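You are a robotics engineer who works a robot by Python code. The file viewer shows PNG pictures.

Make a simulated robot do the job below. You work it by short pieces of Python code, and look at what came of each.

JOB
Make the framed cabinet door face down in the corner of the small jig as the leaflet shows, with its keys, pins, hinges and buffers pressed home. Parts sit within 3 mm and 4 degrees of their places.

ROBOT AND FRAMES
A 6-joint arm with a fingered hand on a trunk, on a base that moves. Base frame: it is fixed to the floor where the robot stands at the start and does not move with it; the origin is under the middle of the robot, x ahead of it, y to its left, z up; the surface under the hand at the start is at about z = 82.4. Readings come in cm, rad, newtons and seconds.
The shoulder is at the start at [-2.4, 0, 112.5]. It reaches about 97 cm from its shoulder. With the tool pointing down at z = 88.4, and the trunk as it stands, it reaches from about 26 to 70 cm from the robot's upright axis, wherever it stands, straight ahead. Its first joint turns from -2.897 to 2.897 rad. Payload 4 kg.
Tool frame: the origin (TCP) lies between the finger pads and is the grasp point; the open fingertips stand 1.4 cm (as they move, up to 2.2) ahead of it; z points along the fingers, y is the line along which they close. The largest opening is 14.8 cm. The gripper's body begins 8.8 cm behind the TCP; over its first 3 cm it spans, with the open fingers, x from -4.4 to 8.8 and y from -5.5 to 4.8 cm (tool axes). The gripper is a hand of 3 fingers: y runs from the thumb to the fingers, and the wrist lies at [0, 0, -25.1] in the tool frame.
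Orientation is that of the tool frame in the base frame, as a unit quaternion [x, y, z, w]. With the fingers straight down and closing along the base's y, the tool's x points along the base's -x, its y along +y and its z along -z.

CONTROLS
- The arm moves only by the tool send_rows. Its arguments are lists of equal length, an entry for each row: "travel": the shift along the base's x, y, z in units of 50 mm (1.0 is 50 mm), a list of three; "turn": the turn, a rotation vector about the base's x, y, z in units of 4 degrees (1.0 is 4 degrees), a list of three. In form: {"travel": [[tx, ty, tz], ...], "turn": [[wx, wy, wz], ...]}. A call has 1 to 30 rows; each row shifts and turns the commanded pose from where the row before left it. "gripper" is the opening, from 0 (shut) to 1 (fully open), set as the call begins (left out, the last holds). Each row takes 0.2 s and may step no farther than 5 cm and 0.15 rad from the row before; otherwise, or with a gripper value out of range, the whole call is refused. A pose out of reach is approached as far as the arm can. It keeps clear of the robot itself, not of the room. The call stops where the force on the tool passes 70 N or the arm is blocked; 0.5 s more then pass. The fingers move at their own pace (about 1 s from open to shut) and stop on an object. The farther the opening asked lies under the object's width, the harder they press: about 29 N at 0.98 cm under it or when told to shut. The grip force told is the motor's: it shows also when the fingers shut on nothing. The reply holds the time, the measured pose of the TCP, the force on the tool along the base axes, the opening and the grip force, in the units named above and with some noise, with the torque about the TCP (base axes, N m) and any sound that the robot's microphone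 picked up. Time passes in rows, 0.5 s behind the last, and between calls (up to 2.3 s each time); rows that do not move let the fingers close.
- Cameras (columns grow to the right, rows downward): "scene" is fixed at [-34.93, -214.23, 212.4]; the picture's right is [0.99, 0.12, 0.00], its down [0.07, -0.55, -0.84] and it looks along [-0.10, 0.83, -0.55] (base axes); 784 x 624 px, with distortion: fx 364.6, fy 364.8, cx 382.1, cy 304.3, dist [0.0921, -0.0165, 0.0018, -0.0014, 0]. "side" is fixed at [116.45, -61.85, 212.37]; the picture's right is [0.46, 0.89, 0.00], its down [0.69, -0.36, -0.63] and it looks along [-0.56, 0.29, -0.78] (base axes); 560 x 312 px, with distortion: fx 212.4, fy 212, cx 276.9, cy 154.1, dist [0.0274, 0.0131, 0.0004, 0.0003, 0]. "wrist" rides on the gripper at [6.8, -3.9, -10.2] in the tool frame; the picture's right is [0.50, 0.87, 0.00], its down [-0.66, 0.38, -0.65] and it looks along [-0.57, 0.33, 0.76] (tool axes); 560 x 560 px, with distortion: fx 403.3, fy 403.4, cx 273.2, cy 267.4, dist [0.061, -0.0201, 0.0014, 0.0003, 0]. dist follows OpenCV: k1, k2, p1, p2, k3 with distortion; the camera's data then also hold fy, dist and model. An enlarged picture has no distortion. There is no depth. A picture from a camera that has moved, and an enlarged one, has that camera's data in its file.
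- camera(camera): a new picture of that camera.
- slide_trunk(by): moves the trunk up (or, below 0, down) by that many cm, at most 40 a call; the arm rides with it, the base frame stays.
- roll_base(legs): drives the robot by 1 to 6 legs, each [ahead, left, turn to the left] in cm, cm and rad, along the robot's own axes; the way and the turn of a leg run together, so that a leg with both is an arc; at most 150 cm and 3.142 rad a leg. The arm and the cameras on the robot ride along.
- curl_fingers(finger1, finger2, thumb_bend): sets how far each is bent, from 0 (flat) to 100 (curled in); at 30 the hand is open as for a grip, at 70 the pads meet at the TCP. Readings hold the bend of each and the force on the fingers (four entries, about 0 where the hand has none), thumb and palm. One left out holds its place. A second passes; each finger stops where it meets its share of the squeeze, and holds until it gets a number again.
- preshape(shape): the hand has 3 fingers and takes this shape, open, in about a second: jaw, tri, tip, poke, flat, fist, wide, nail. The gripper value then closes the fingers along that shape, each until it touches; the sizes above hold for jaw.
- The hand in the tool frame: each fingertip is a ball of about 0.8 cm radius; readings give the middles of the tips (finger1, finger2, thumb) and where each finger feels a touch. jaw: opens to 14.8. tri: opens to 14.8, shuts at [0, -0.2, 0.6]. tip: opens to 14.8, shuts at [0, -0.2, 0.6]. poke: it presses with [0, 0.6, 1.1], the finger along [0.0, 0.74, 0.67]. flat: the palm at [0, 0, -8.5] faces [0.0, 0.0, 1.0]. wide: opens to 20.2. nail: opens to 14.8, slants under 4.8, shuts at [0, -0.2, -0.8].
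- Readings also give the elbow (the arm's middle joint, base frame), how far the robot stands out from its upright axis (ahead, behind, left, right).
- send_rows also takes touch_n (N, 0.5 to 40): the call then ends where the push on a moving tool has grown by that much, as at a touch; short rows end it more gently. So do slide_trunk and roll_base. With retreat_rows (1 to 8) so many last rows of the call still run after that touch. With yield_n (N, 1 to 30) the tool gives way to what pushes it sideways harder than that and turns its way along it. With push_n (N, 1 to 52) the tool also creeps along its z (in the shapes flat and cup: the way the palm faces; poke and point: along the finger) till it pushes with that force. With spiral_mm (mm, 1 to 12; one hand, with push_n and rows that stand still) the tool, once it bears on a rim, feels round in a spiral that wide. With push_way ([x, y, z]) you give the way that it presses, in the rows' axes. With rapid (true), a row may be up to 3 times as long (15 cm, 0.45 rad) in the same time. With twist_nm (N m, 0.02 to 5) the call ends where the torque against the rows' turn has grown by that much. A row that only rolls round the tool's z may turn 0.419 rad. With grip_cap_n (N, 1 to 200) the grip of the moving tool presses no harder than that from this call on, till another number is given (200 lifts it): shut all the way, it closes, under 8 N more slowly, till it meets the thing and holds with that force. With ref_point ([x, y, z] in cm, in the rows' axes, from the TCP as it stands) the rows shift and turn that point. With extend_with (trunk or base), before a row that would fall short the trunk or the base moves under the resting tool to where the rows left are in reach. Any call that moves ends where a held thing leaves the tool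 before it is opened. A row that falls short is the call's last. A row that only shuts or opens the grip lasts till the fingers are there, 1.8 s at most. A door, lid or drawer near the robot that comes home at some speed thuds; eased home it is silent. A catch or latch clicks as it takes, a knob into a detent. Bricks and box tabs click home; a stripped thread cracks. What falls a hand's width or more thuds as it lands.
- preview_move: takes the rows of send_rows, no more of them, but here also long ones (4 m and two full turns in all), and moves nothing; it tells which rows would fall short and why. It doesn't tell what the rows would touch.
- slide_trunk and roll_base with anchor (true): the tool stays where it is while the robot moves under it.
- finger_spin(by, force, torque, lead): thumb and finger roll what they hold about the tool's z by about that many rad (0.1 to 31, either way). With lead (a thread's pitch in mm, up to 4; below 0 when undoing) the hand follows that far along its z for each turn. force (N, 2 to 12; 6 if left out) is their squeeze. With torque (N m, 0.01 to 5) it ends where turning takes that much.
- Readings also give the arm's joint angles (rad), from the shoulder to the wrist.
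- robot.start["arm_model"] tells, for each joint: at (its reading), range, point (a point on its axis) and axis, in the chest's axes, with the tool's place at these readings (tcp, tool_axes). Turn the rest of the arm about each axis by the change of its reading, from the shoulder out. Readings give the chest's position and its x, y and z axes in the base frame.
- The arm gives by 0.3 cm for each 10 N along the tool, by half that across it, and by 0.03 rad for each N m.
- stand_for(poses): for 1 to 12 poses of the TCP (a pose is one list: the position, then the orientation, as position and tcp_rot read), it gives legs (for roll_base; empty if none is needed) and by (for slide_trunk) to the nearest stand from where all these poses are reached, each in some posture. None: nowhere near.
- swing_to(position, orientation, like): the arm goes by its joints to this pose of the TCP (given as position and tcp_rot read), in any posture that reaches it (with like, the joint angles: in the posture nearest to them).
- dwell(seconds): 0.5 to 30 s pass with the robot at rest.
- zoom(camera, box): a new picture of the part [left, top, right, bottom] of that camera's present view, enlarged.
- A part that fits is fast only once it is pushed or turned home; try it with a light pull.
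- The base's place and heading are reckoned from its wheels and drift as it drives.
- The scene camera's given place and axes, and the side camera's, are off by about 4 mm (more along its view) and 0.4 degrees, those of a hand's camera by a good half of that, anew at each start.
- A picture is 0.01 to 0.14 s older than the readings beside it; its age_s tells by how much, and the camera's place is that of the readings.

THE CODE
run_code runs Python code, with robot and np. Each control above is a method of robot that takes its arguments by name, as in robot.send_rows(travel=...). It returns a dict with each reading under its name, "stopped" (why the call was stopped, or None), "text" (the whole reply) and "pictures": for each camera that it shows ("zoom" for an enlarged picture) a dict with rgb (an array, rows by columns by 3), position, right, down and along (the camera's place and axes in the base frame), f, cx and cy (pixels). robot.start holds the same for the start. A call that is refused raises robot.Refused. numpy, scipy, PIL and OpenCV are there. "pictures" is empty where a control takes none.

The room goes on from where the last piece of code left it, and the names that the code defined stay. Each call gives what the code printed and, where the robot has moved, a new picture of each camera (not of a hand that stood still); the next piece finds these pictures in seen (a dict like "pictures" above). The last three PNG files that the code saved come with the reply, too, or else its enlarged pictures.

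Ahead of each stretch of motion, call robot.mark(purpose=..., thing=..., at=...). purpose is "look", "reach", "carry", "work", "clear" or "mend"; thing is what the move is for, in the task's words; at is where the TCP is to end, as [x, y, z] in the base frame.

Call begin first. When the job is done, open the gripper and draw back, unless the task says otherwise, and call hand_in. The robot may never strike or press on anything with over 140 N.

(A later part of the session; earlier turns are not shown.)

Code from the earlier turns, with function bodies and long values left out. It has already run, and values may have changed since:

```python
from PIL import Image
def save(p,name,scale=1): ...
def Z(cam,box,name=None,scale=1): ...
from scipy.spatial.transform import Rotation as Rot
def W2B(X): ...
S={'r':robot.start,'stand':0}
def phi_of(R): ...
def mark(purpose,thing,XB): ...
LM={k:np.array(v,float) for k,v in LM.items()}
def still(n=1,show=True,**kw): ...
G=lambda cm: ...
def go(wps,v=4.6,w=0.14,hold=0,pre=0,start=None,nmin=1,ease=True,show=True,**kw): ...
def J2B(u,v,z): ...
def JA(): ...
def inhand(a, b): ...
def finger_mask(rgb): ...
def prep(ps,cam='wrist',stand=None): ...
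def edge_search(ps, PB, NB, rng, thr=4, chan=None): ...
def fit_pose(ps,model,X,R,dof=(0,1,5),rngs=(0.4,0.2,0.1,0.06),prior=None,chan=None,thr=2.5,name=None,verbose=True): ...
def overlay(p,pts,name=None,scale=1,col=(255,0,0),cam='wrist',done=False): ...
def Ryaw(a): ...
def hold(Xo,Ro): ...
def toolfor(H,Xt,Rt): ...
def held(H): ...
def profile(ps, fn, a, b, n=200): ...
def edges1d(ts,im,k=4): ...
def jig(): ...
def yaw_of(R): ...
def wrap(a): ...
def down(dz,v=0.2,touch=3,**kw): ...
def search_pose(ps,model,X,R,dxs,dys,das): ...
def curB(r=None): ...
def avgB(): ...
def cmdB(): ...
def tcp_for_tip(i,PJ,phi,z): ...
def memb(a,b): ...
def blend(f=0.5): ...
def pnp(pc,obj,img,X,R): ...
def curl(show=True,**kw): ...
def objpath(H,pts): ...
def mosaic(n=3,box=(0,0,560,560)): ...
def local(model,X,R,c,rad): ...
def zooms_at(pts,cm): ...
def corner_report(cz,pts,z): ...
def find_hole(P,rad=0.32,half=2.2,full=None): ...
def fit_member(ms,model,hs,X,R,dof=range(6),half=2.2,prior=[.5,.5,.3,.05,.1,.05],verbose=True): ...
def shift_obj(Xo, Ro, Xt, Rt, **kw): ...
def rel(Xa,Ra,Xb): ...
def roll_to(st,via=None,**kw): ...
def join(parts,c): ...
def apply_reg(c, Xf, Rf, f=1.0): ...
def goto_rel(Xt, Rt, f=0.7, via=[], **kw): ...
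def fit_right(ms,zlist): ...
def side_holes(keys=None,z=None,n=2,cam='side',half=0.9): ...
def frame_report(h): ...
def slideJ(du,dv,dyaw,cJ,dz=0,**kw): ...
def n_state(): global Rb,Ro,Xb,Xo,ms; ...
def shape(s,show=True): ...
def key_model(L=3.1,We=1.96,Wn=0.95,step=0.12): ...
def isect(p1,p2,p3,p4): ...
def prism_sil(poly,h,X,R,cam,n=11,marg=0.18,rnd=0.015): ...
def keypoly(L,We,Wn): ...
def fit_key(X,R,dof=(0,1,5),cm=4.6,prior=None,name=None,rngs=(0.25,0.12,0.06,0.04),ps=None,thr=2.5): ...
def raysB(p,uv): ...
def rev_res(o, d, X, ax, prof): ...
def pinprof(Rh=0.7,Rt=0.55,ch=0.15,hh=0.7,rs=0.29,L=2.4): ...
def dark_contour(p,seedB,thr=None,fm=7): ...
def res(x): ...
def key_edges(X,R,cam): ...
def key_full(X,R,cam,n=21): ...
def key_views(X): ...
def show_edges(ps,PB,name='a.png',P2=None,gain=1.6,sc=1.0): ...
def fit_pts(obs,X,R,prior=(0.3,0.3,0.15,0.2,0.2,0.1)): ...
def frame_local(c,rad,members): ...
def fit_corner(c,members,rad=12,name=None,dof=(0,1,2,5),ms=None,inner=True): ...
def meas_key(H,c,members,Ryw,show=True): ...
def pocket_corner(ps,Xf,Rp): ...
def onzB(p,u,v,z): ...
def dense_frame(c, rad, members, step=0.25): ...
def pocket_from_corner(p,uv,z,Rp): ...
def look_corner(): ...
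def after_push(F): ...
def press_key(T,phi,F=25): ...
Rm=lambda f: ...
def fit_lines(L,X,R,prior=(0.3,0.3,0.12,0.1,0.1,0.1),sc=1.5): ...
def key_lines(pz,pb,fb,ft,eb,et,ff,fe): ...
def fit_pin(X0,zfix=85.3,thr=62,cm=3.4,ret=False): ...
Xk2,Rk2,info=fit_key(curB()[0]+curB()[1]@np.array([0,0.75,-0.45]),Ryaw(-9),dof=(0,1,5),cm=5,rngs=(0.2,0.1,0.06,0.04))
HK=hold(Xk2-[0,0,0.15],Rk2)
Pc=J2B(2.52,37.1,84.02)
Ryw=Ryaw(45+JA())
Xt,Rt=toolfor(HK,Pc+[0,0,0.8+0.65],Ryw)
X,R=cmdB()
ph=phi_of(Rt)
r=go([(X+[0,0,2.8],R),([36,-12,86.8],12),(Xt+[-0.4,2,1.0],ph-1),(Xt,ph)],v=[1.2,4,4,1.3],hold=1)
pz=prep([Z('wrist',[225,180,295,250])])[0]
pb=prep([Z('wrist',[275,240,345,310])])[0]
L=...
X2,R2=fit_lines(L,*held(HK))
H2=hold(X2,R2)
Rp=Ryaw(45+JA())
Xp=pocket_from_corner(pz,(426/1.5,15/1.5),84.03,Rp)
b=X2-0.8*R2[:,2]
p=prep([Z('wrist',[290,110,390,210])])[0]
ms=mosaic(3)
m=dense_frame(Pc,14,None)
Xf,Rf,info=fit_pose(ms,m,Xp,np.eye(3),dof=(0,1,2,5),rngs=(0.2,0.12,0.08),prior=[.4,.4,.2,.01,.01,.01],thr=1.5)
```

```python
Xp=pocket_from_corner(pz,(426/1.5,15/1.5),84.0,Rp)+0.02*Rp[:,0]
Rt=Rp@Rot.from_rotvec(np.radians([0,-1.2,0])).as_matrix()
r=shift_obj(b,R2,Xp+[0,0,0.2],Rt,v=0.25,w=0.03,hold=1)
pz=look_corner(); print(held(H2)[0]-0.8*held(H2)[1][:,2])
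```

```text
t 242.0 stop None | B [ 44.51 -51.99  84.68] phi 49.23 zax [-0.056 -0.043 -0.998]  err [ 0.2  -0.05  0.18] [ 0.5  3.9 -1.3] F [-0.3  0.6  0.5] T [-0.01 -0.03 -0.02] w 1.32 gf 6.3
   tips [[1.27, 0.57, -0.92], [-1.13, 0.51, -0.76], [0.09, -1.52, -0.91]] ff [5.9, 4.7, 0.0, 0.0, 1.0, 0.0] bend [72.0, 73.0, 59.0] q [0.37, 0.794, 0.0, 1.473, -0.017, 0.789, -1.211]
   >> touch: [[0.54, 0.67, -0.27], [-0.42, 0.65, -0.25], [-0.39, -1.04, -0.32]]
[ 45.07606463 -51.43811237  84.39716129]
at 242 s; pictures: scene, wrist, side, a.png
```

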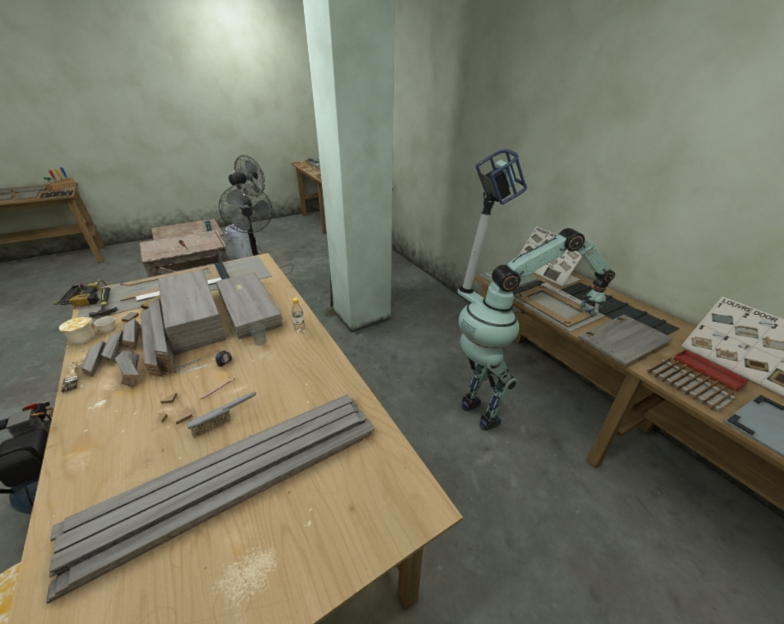

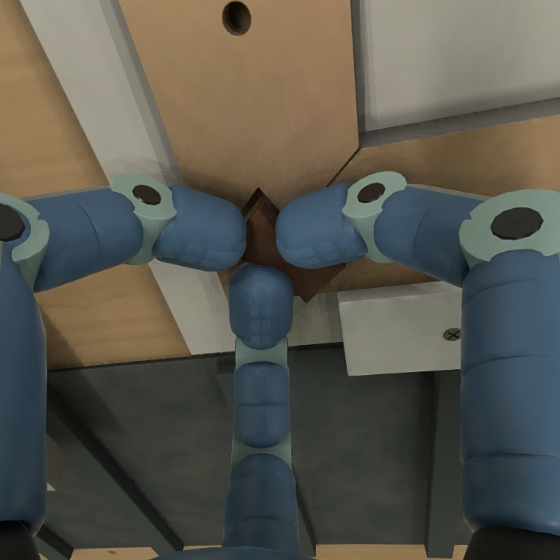

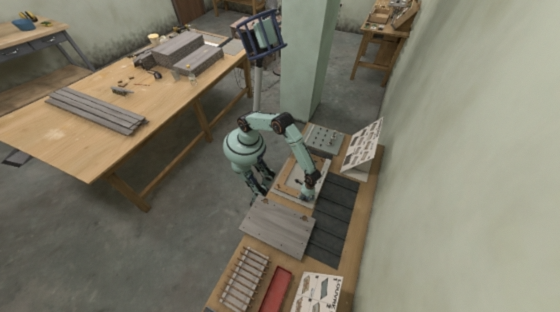

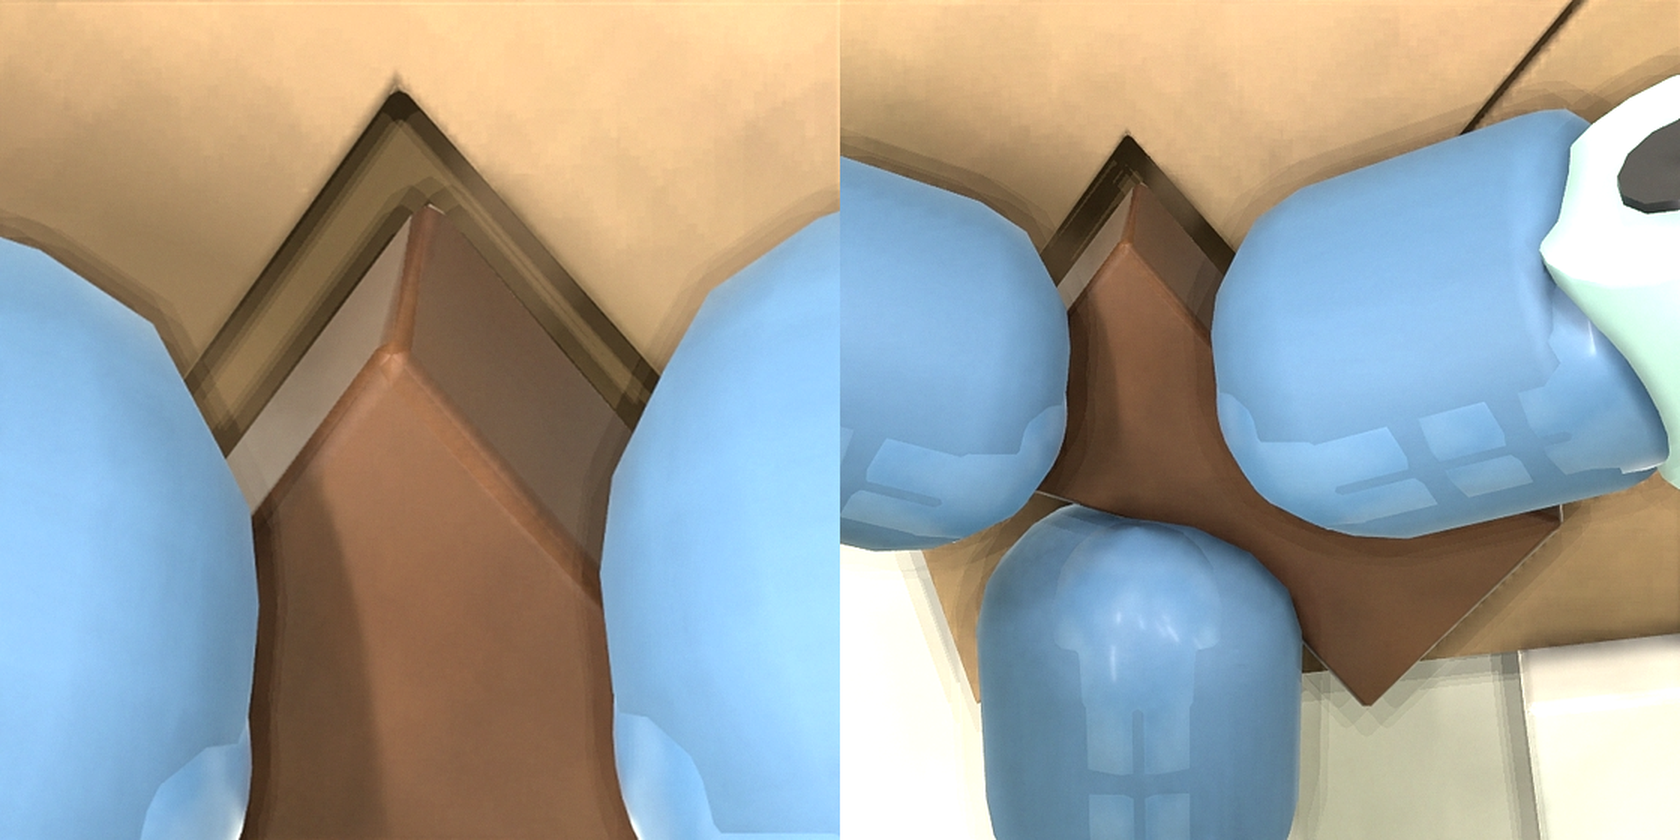

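```python
ms=mosaic(3)
Xf,Rf,info=fit_pose(ms,m,Xf,np.eye(3),dof=(0,1,2,5),rngs=(0.3,0.2,0.12,0.08),prior=[.4,.4,.2,.01,.01,.01],thr=1.5)
pb=prep([Z('wrist',[200,160,370,330])])[0]
L=key_lines(pz,pb,[(445,213),(630,428)],[(413,355),(600,573)],[(410,217),(228,455)],[(382,350),(255,512)],[(1303-840,637),(1363-840,705)],[(1373-840,705),(1558-840,537)])
X2,R2=fit_lines(L,*held(H2)); H2=hold(X2,R2); print(H2[0])
Rp=Rf@Ryaw(45+JA()); Xp=pocket_from_corner(pz,(398/1.5,80/1.5),Xf[2],Rp)+0.02*Rp[:,0]; b=X2-0.8*R2[:,2]; e=Rp.T@(b-Xp)
print(Xp,e.round(3),np.degrees(Rot.from_matrix(Rp.T@R2).as_rotvec()).round(1))
```

```text
fit n 61 inl 61 med 0.003 X [ 44.994 -51.54   84.125] yaw 0.13 normal [0. 0. 1.]
res px [-1.7 -0.6  1.4 -0.   1.3 -0.6  0.3 -1.6 -2.1 -0.5  1.4 -2.9] sd [0.02  0.009 0.035 0.007 0.006 0.003]
[-0.02140581  0.71435301 -0.62817789]
[ 44.98818427 -51.46822885  84.12533497] [ 0.075 -0.003  0.336] [ 0.5 -2.  -0.2]
at 242 s; pictures: 1651_zoom.png, 1652_zoom.png, 1653_zoom.png
```

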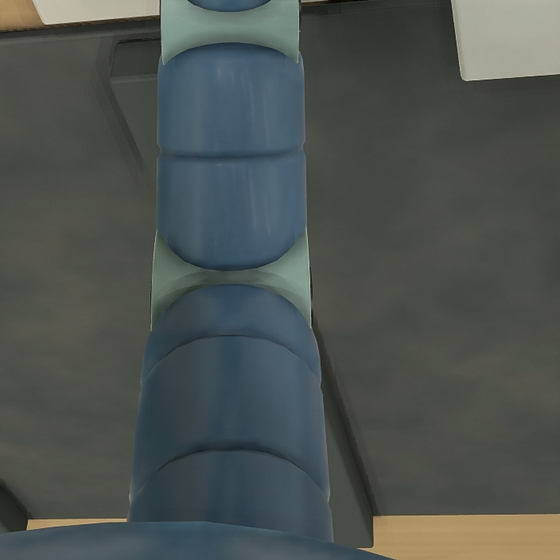

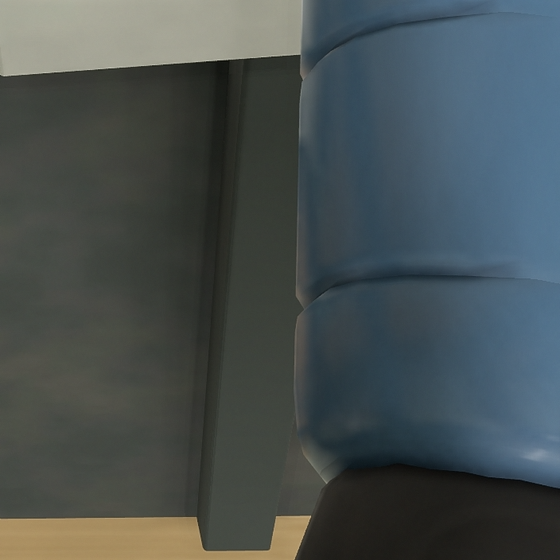

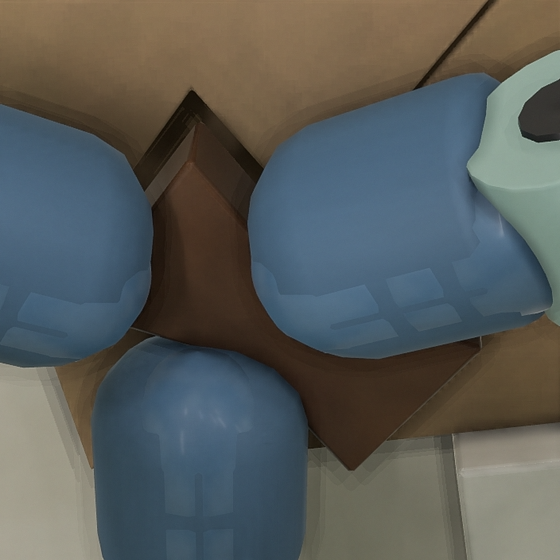

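```python
X,R=cmdB(); d=Rp@np.array([-0.08,0,0])
r=go([(X+d+[0,0,-0.2],R),(X+d+[0,0,-0.75],R)],v=0.1,ease=False,touch_n=2.5)
pz=look_corner()
```

```text
t 244.0 stop stopped in row 7: the force on the tool changed by as much as was asked; the commanded pose now lies on the row's line, as far along as the tool got | B [ 44.39 -51.79  84.16] phi 49.32 zax [-0.055 -0.043 -0.998]  F [ 0.2 -0.4  1.1] T [-0.    0.01  0.01] w 1.39 gf 5.9
   tips [[1.3, 0.63, -0.95], [-1.13, 0.51, -0.76], [0.01, -1.46, -0.95]] ff [6.4, 5.1, 0.1, 0.1, 1.4, 0.1] bend [72.0, 73.0, 59.0] q [0.368, 0.799, 0.0, 1.473, -0.017, 0.782, -1.208]
   >> touch: [[0.56, 0.52, -0.34], [-0.54, 0.58, -0.16], [-0.36, -0.98, -0.31]]
   >> stopped in row 7: the force on the tool changed by as much as was asked; the commanded pose now lies on the row's line, as far along as the tool got
at 244 s; pictures: scene, wrist, side, a.png
```

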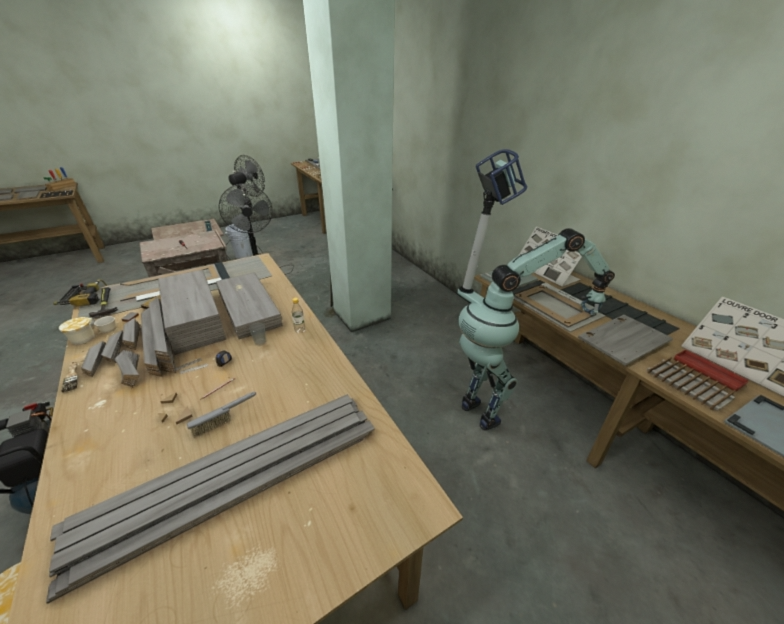

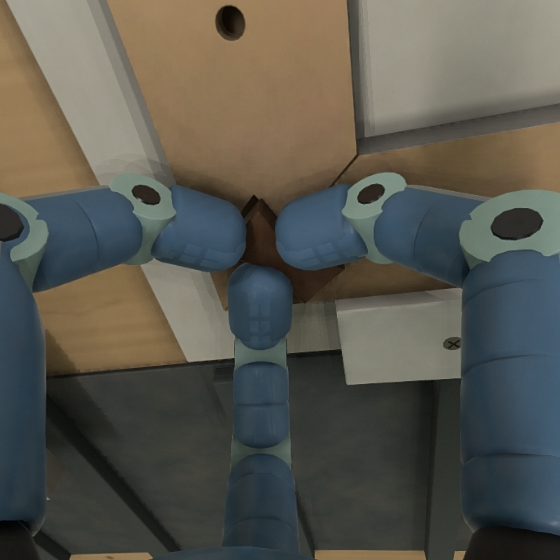

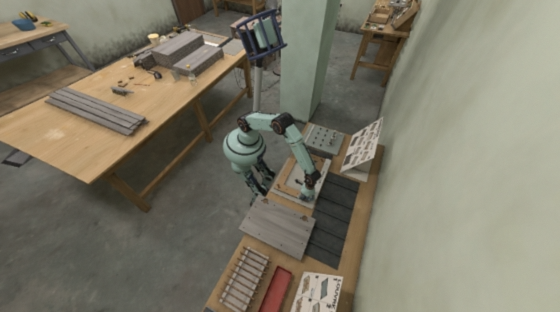

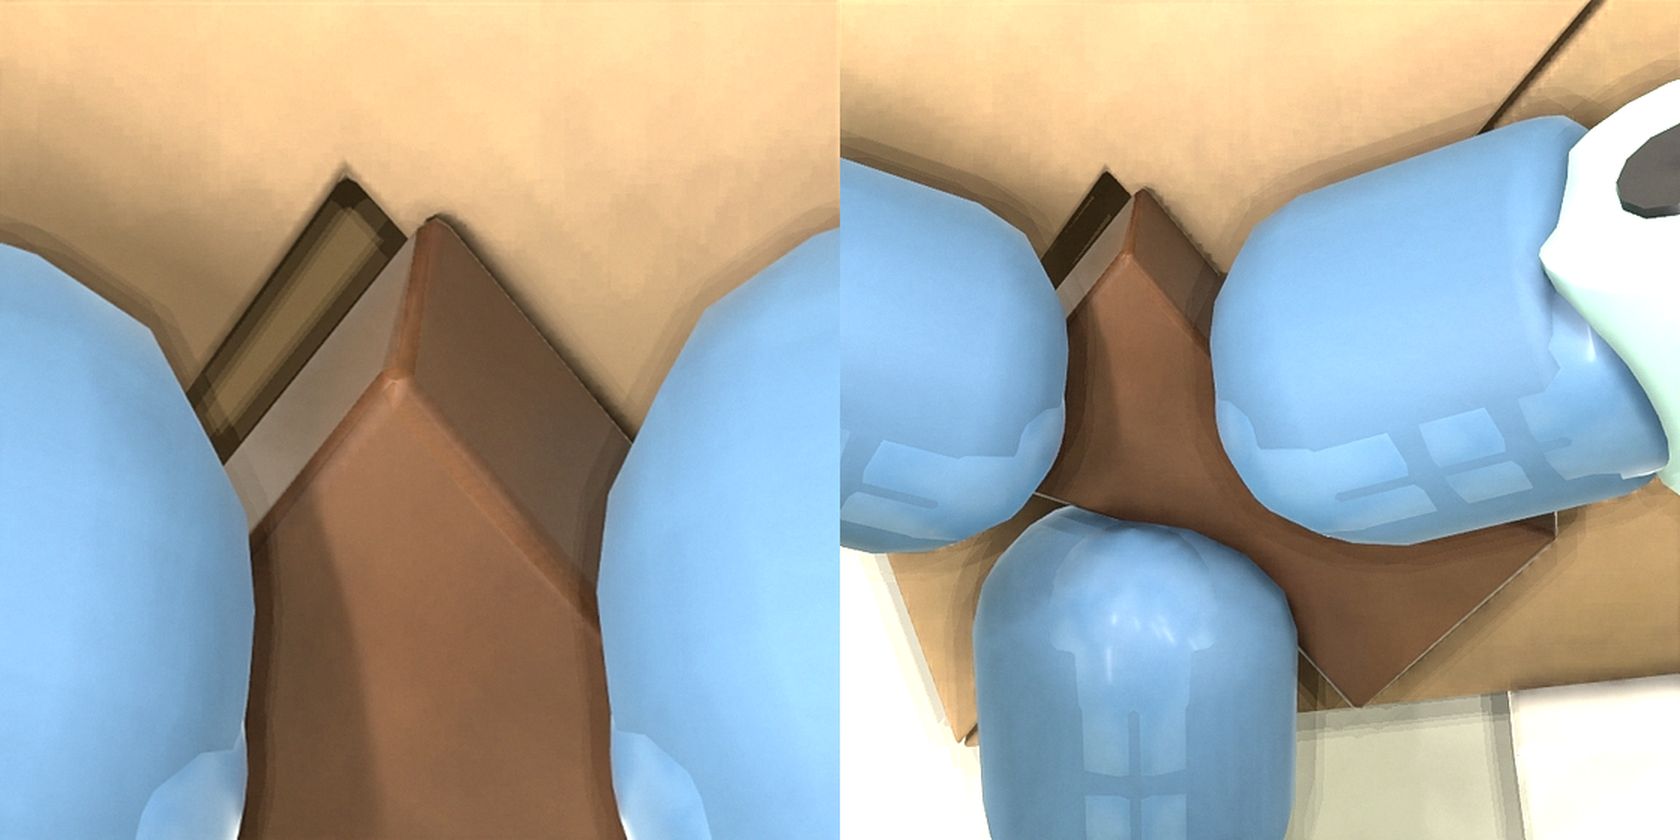

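```python
X,R=cmdB()
r=go([(X+Rp@np.array([-0.2,-0.11,0]),R)],v=0.05,ease=False,push_n=1.5,hold=3)
pz=look_corner()
```

```text
t 245.8 stop None | B [ 44.4  -52.25  83.99] phi 49.17 zax [-0.055 -0.043 -0.998]  F [0.9 1.  0.6] T [ 0.02 -0.   -0.02] w 1.41 gf 6.0
   tips [[1.3, 0.63, -0.95], [-1.13, 0.53, -0.91], [0.01, -1.46, -0.95]] ff [6.9, 5.5, 0.0, 0.0, 0.7, 0.0] bend [72.0, 73.0, 59.0] q [0.372, 0.803, 0.0, 1.475, -0.017, 0.777, -1.213]
   >> mean force: [-0.1, 0.85, 0.96]
   >> touch: [[0.55, 0.72, -0.31], [-0.54, 0.58, -0.26], [-0.46, -0.99, -0.34]]
at 246 s; pictures: scene, wrist, side, a.png
```

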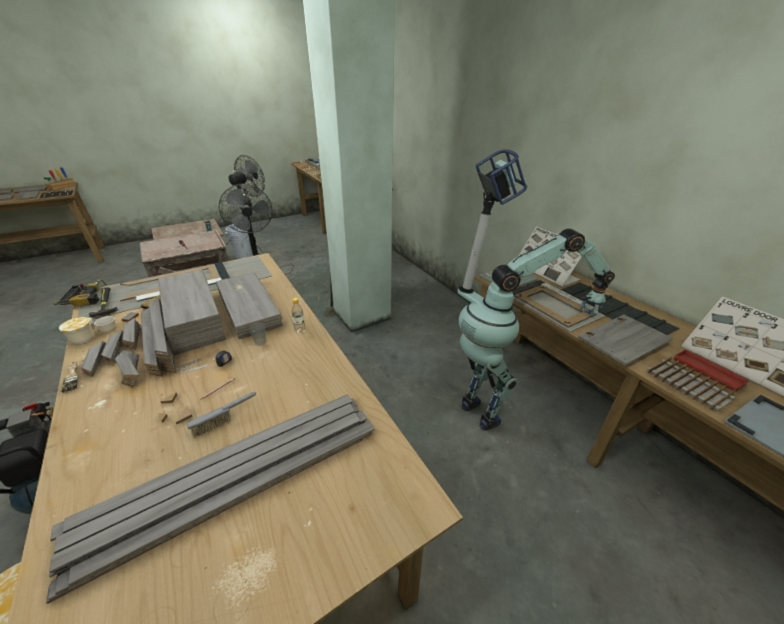

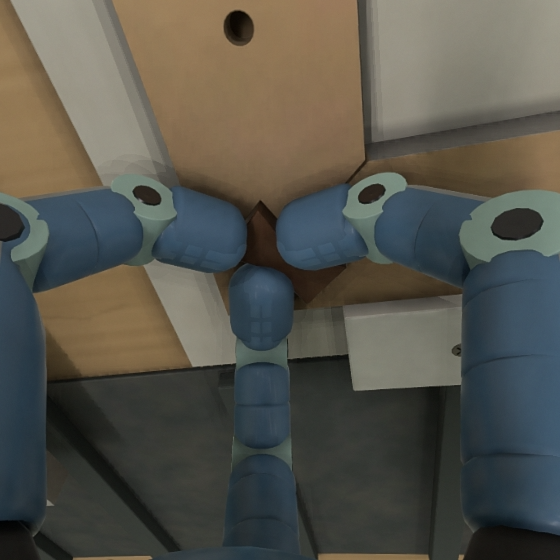

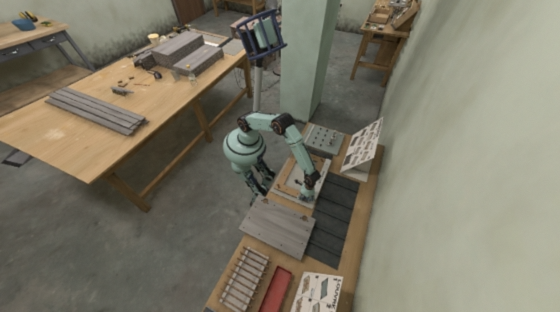

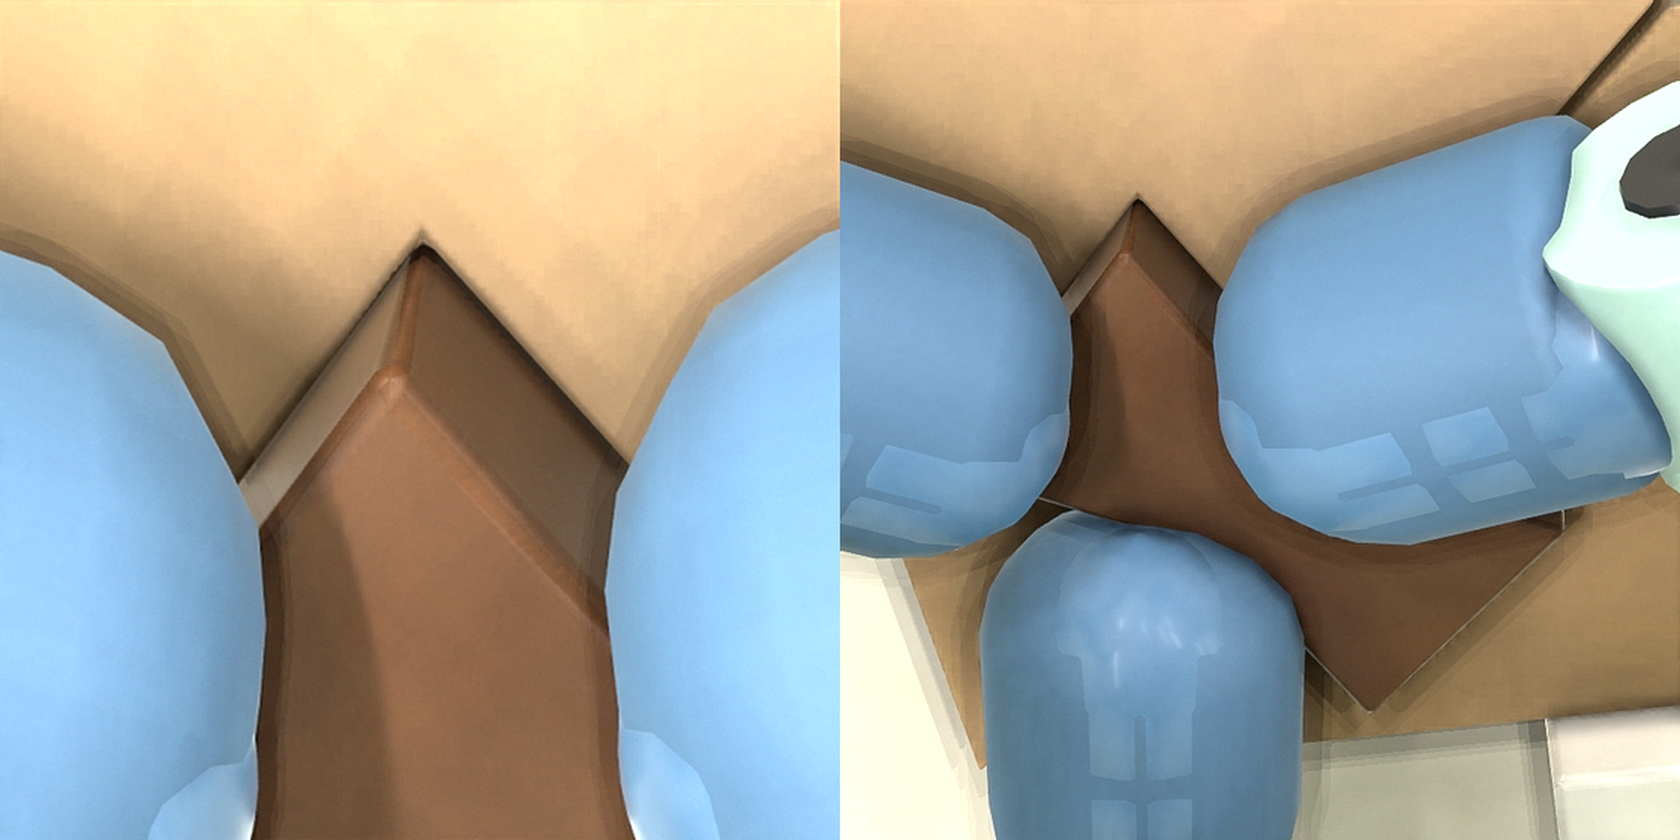

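```python
X,R=cmdB()
r=go([(X+Rp@np.array([0.07,0.0,0]),R)],v=0.04,ease=False,push_n=4,hold=5)
pz=look_corner()
```

```text
t 247.4 stop None | B [ 44.37 -52.22  83.86] phi 49.19 zax [-0.054 -0.044 -0.998]  F [ 0.1 -0.4  2.7] T [-0.03 -0.02 -0.01] w 1.47 gf 5.7
   tips [[1.29, 0.58, -0.76], [-1.13, 0.53, -0.91], [0.01, -1.46, -0.95]] ff [6.6, 8.3, 0.1, 0.0, 1.8, 0.0] bend [72.0, 73.0, 59.0] q [0.372, 0.805, 0.0, 1.475, -0.017, 0.773, -1.211]
   >> mean force: [0.25, 0.33, 3.17]
   >> touch: [[0.63, 0.57, -0.37], [-0.58, 0.6, -0.18], [-0.29, -0.98, -0.34]]
at 247 s; pictures: scene, wrist, side, a.png
```

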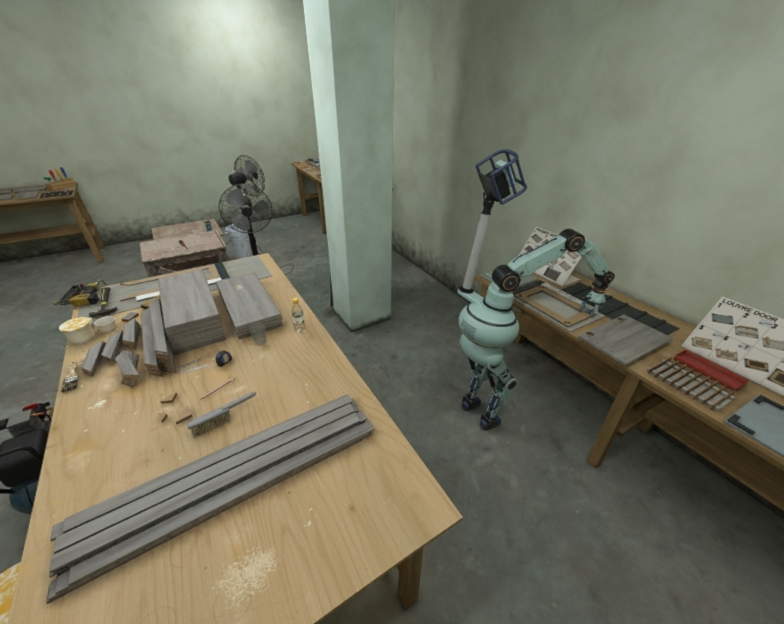

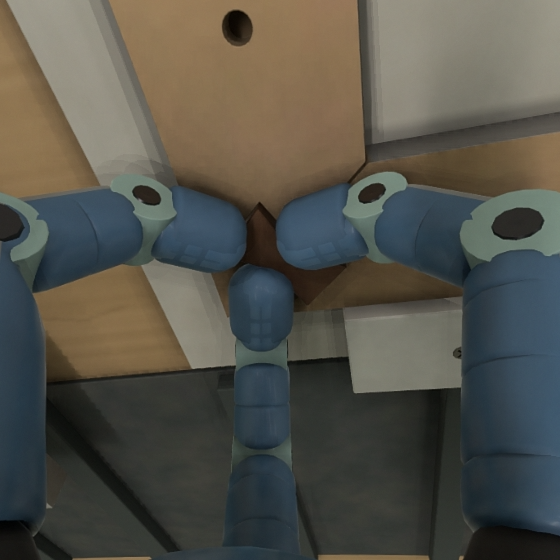

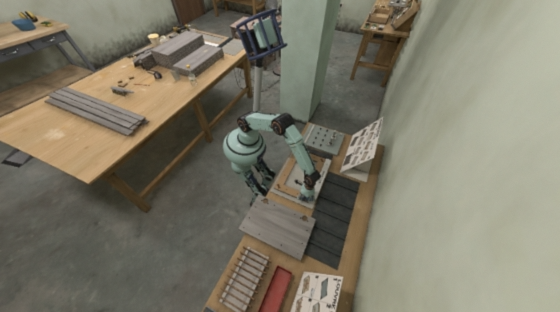

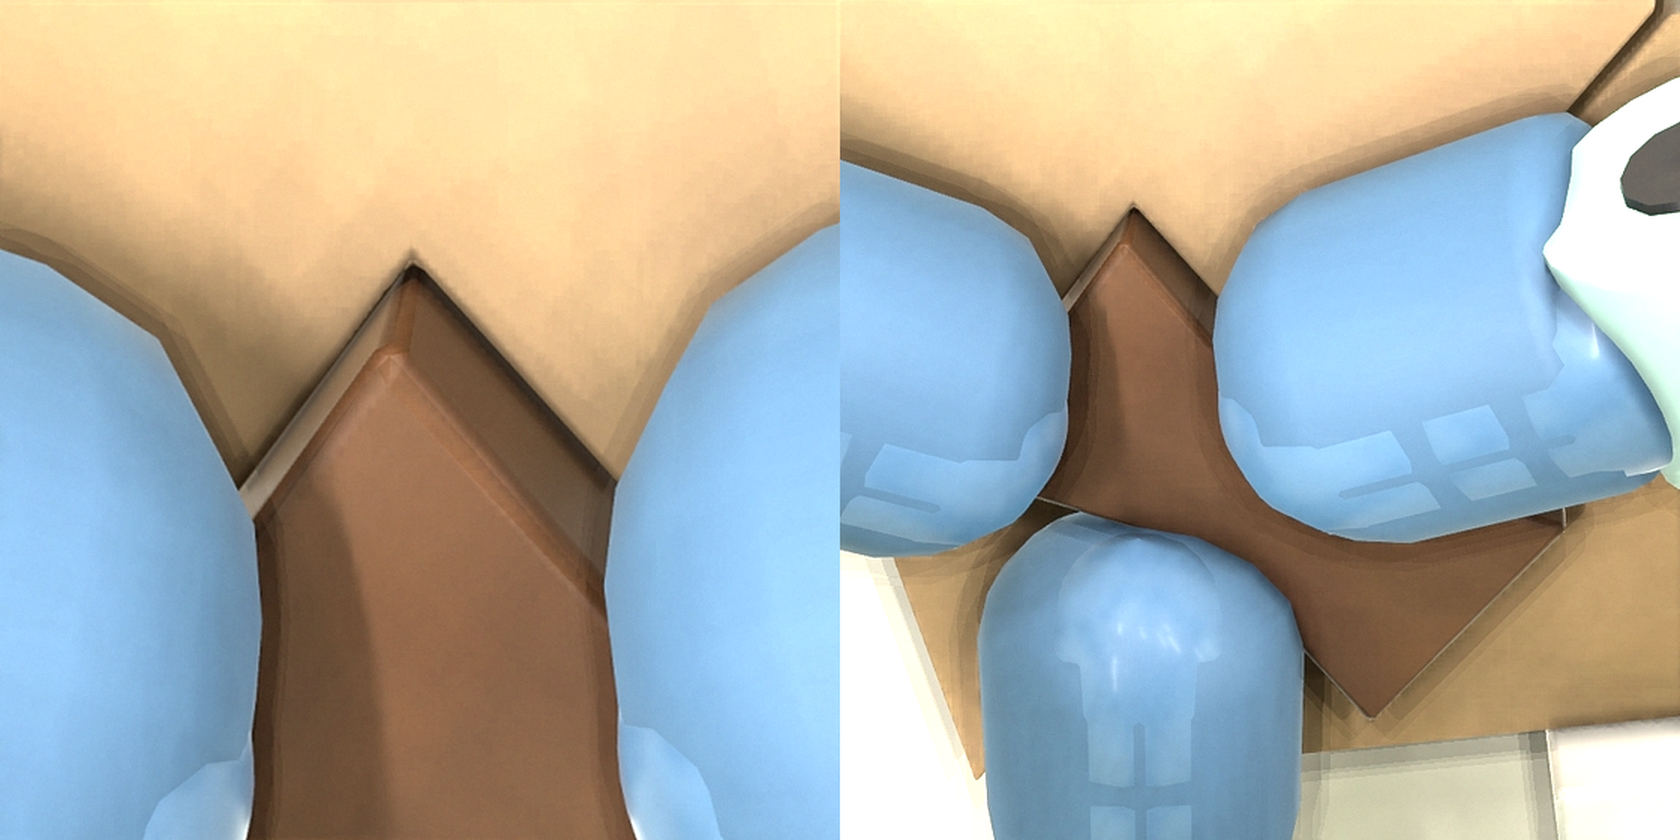

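```python
mark('work','key',Xp)
X,R=cmdB()
r=go([(X+[0,0,0.35],R),(np.r_[X[:2]+0.15*Rp[:2,0],X[2]+1.3],45)],v=[0.3,0.5],gripper=G(2.2),pre=1)
ps=zooms_at([Xp],6); save(np.clip(ps[0]['rgb']*1.5,0,255).astype(np.uint8),'a.png',2)
Xq,Rq,info=fit_pose(ps,key_model(3.24,2.05,1.03),np.r_[Xp[:2],84.0],Rp,dof=(0,1),rngs=(0.3,0.2,0.1,0.06))
```

```text
t 249.7 stop None | B [ 44.69 -52.15  85.  ] phi 45.25 zax [-0.     0.006 -1.   ]  err [ 0.16 -0.08 -0.19] [6.4 0.3 4.4] F [-0.1 -0.7  0. ] T [0.   0.   0.04] w 2.19 gf 0.1
   tips [[1.6, 0.88, -0.85], [-1.71, 0.86, -0.81], [0.02, -1.91, -0.73]] ff [0.0, 0.0, 0.0, 0.1, 0.0, 0.1] bend [70.0, 70.0, 57.0] q [0.4, 0.77, 0.0, 1.51, 0.084, 0.744, -1.244]
fit n 24 inl 24 med 0.005 X [ 45.055 -51.668  84.   ] yaw 45.42 normal [0. 0. 1.]
at 250 s; pictures: scene, wrist, side, a.png
```

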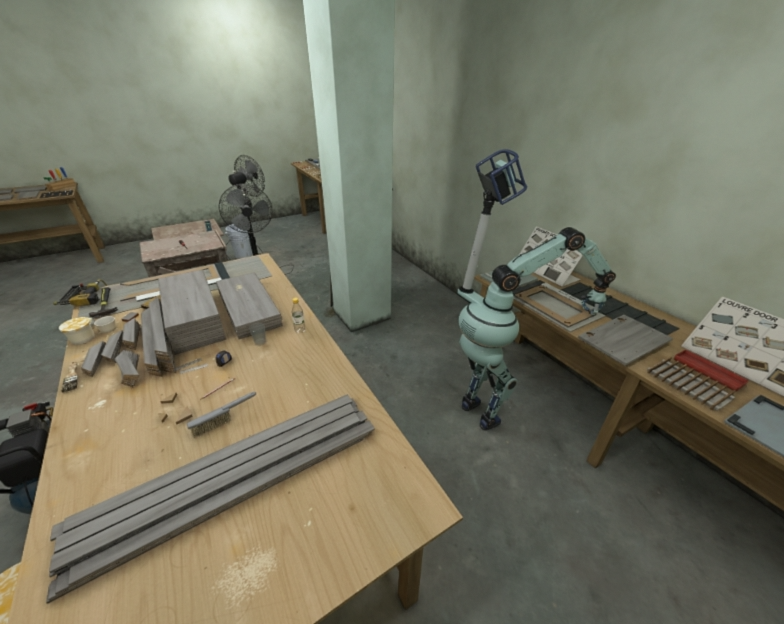

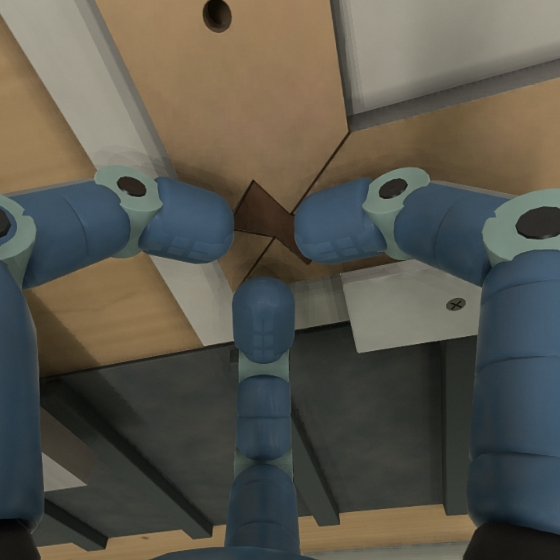

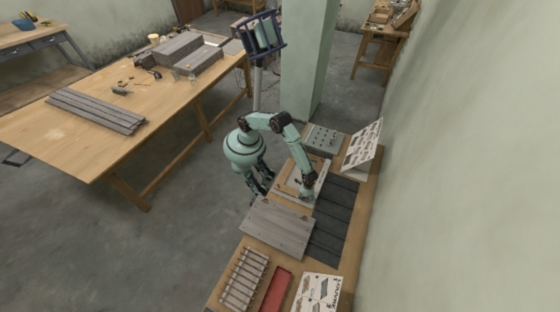

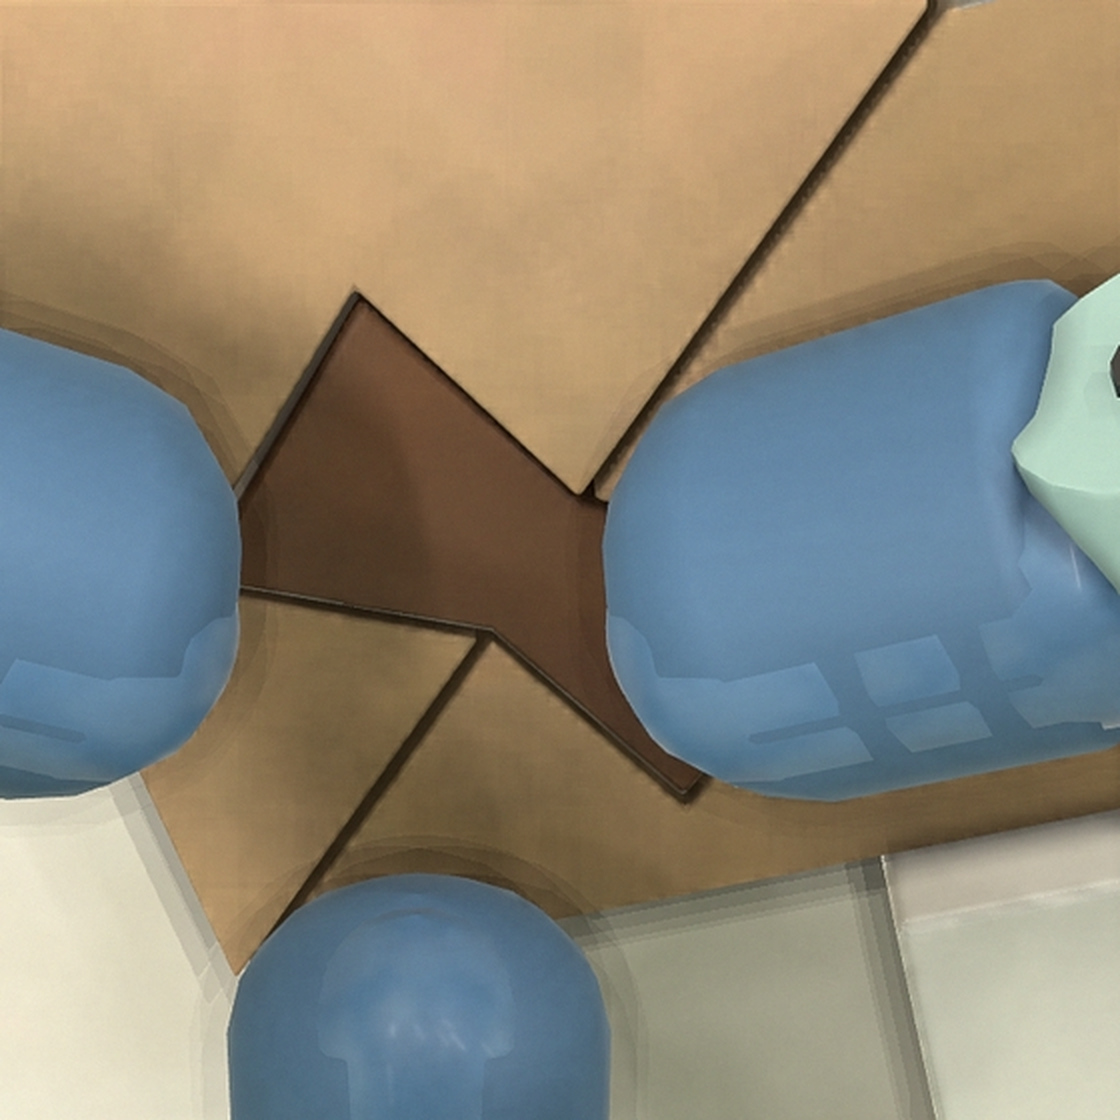

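```python
def press_key(T,phi,F=25):
    S['cmd']=None
    r=goto_rel(np.r_[T[:2],84.35],phi,v=0.4,gripper=0,grip_cap_n=12,hold=2)
    r=still(10,push_n=F); after_push(W2B(r['force'])[2]); return r
r=press_key(Xq-0.55*Rq[:,0],45)
Tq=W2B(r['ft_torque']); Fz=W2B(r['force'])[2]; print('contact offset',-Tq[1]/Fz*100,Tq[0]/Fz*100)
mark('clear','key',[44,-52.5,89])
X,R=cmdB()
r=go([(np.r_[X[:2],85.3],R)],v=1.2,ease=False,show=False)
r=go([([44.3,-52.3,87.5],45)],v=2,gripper=G(4.6),grip_cap_n=200)
blend(0.8)
ps=zooms_at([Xq],7); save(np.clip(ps[0]['rgb']*1.5,0,255).astype(np.uint8),'a.png',2)
```

```text
t 251.1 stop None | B [ 44.5  -52.03  84.42] phi 44.76 zax [-0.004 -0.002 -1.   ]  err [-0.18  0.01  0.07] [-2.5  4.3 -4.1] F [-0.5 -1.  -0.9] T [-0.   -0.02  0.  ] w 0.0 gf 12.0
   tips [[0.56, 0.42, -0.73], [-0.66, 0.41, -0.75], [-0.05, -0.7, -0.74]] ff [0.1, 0.0, 0.1, 0.0, 0.0, 0.0] bend [74.0, 74.0, 64.0] q [0.394, 0.78, 0.0, 1.513, 0.072, 0.731, -1.222]
   >> mean force: [-0.25, 0.17, 0.09]
t 253.2 stop None | B [ 44.53 -51.95  83.76] phi 44.75 zax [ 0.003 -0.002 -1.   ]  F [-1.8 -0.6 24.7] T [ 0.09 -0.01  0.04] w 0.0 gf 11.7
   tips [[0.53, 0.27, -0.89], [-0.51, 0.32, -0.94], [-0.02, -0.56, -0.96]] ff [43.8, 0.0, 0.0, 0.1, 0.0, 0.1] bend [75.0, 75.0, 84.0] q [0.394, 0.792, 0.0, 1.51, 0.077, 0.716, -1.227]
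   >> mean force: [-1.24, -0.73, 19.46]
   >> touch: [[0.29, 0.25, -0.35], -, -]
contact offset 0.03192436977251091 0.38060603077602423
t 255.2 stop None | B [ 44.16 -52.29  87.55] phi 44.72 zax [-0.003 -0.    -1.   ]  err [-0.14  0.01  0.05] [-0.5  2.6 -4.9] F [-0.1  0.6 -0.2] T [ 0.01  0.02 -0.01] w 4.77 gf 0.1
   tips [[2.53, 1.49, -0.77], [-2.71, 1.5, -0.74], [0.08, -3.13, -0.8]] ff [0.0, 0.0, 0.0, 0.0, 0.0, 0.0] bend [62.0, 61.0, 50.0] q [0.407, 0.717, 0.0, 1.527, 0.07, 0.778, -1.229]
at 255 s; pictures: scene, wrist, side, a.png
```

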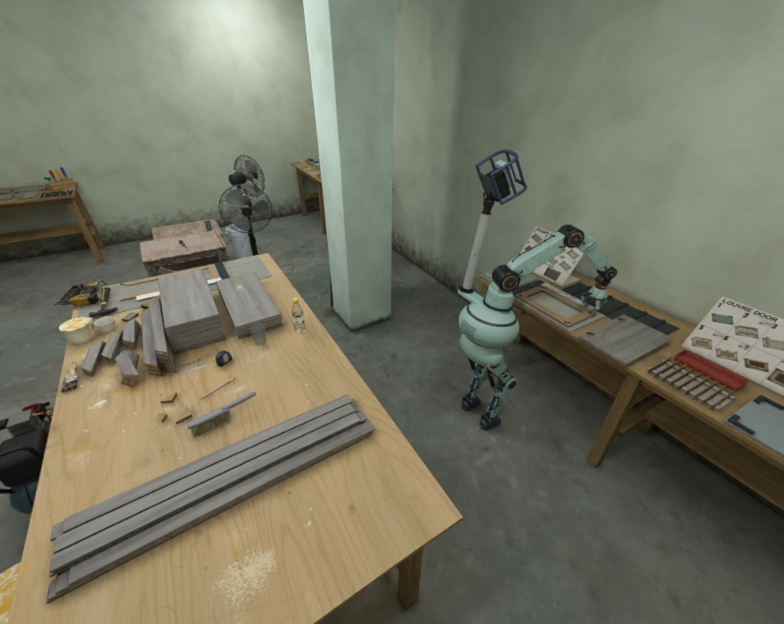

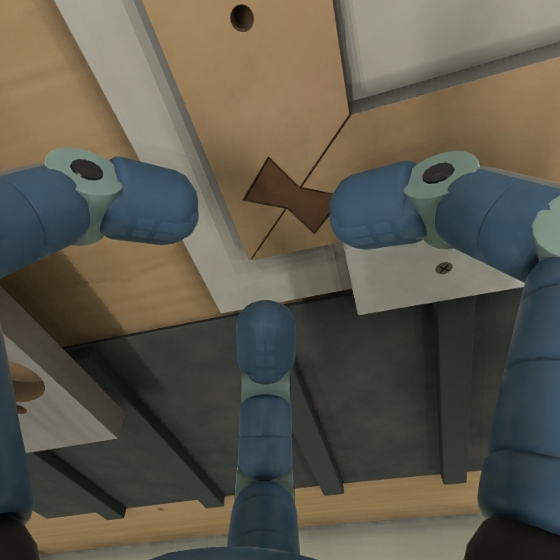

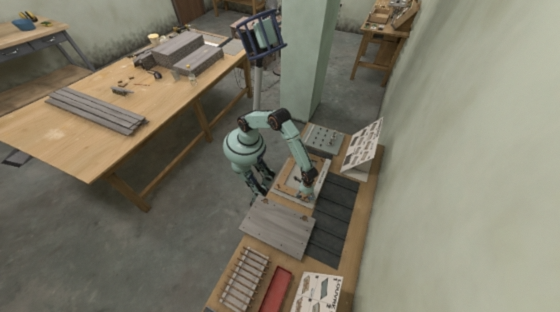

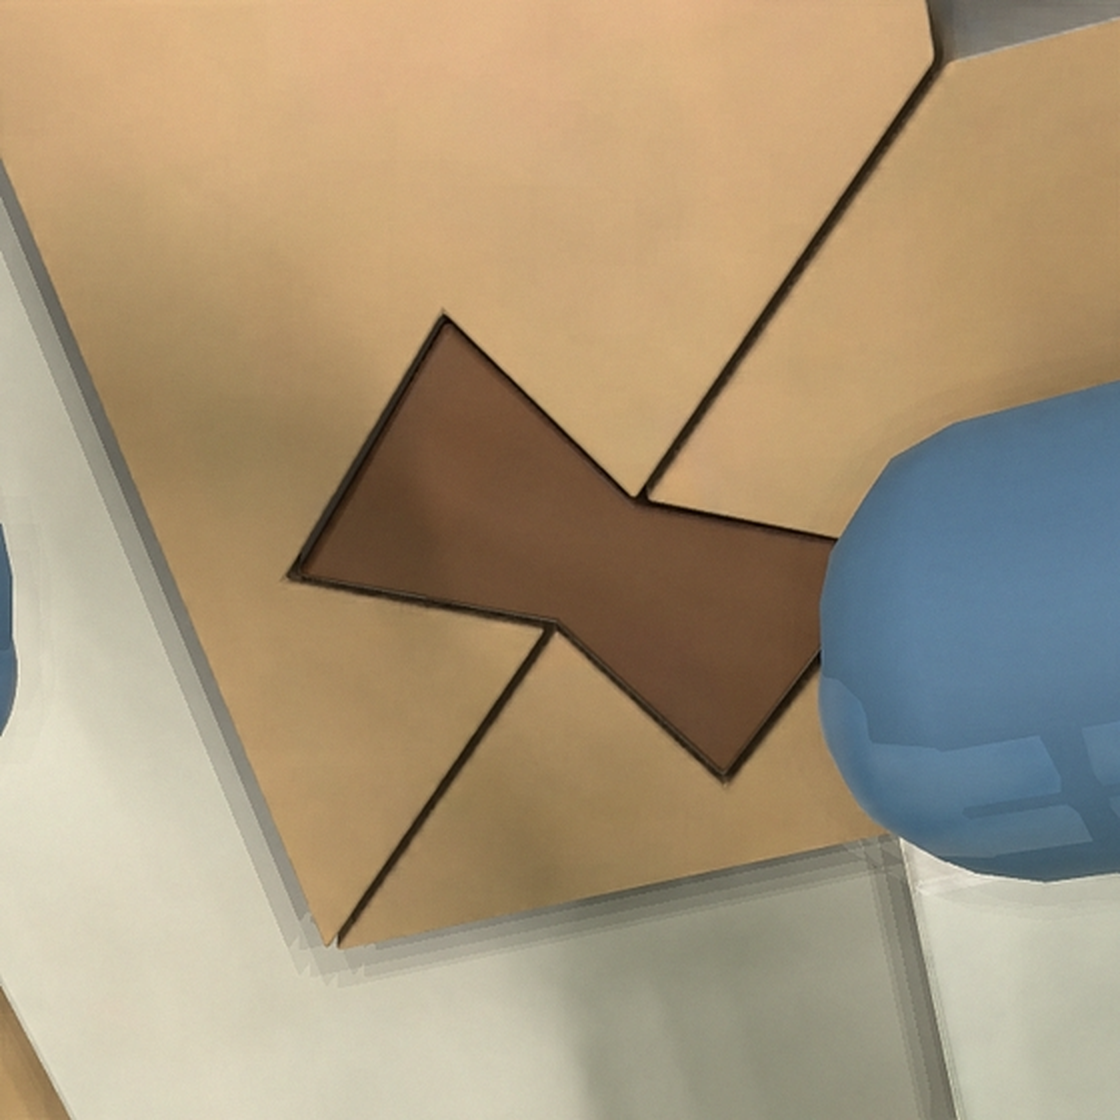

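```python
h=side_holes(); frame_report(h); print({k:v.round(2) for k,v in h.items()})
p1=Z('side',[225,170,335,270],'a.png',2.5)
p2=Z('scene',[560,295,700,395],'b.png',2)
print({k:np.round(v,2) for k,v in LM.items() if k.startswith('P')})
```

```text
yaw 1.56 off -0.18 0.03 {'Hb': [0.0, 0.61], 'Na': [-0.23, 0.69], 'Nb': [-0.6, 0.67], 'La': [0.08, 0.2], 'Lb': [-0.48, -0.2], 'Ra': [-1.47, 0.74], 'Rb': [-0.84, 0.5]}
{'Hb': array([ 3.12, 27.36]), 'Na': array([22.6, 12.9]), 'Nb': array([22.61, 26.89]), 'La': array([8.58, 2.55]), 'Lb': array([16.  ,  1.94]), 'Ra': array([ 7.98, 37.61]), 'Rb': array([16.6 , 37.13])}
{'P0': array([ 53.17, -72.48,  86.49]), 'P1': array([ 53.22, -80.47,  86.49]), 'P2': array([ 53.2 , -86.86,  86.49]), 'P3': array([ 42.9 , -66.49,  86.49]), 'P4': array([ 43.  , -86.57,  86.49]), 'P5': array([ 28.9 , -66.56,  86.49]), 'P6': array([ 29.  , -86.66,  86.49]), 'P7': array([ 18.69, -72.67,  86.49]), 'P8': array([ 18.73, -80.67,  86.49]), 'P9': array([ 18.81, -87.07,  86.49]), 'P10': array([ 51.64, -67.09,  86.49]), 'P11': array([ 47.14, -67.11,  86.49]), 'P12': array([ 24.66, -67.24,  86.49]), 'P13': array([ 20.15, -67.28,  86.49])}
at 255 s; pictures: a.png, b.png
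```

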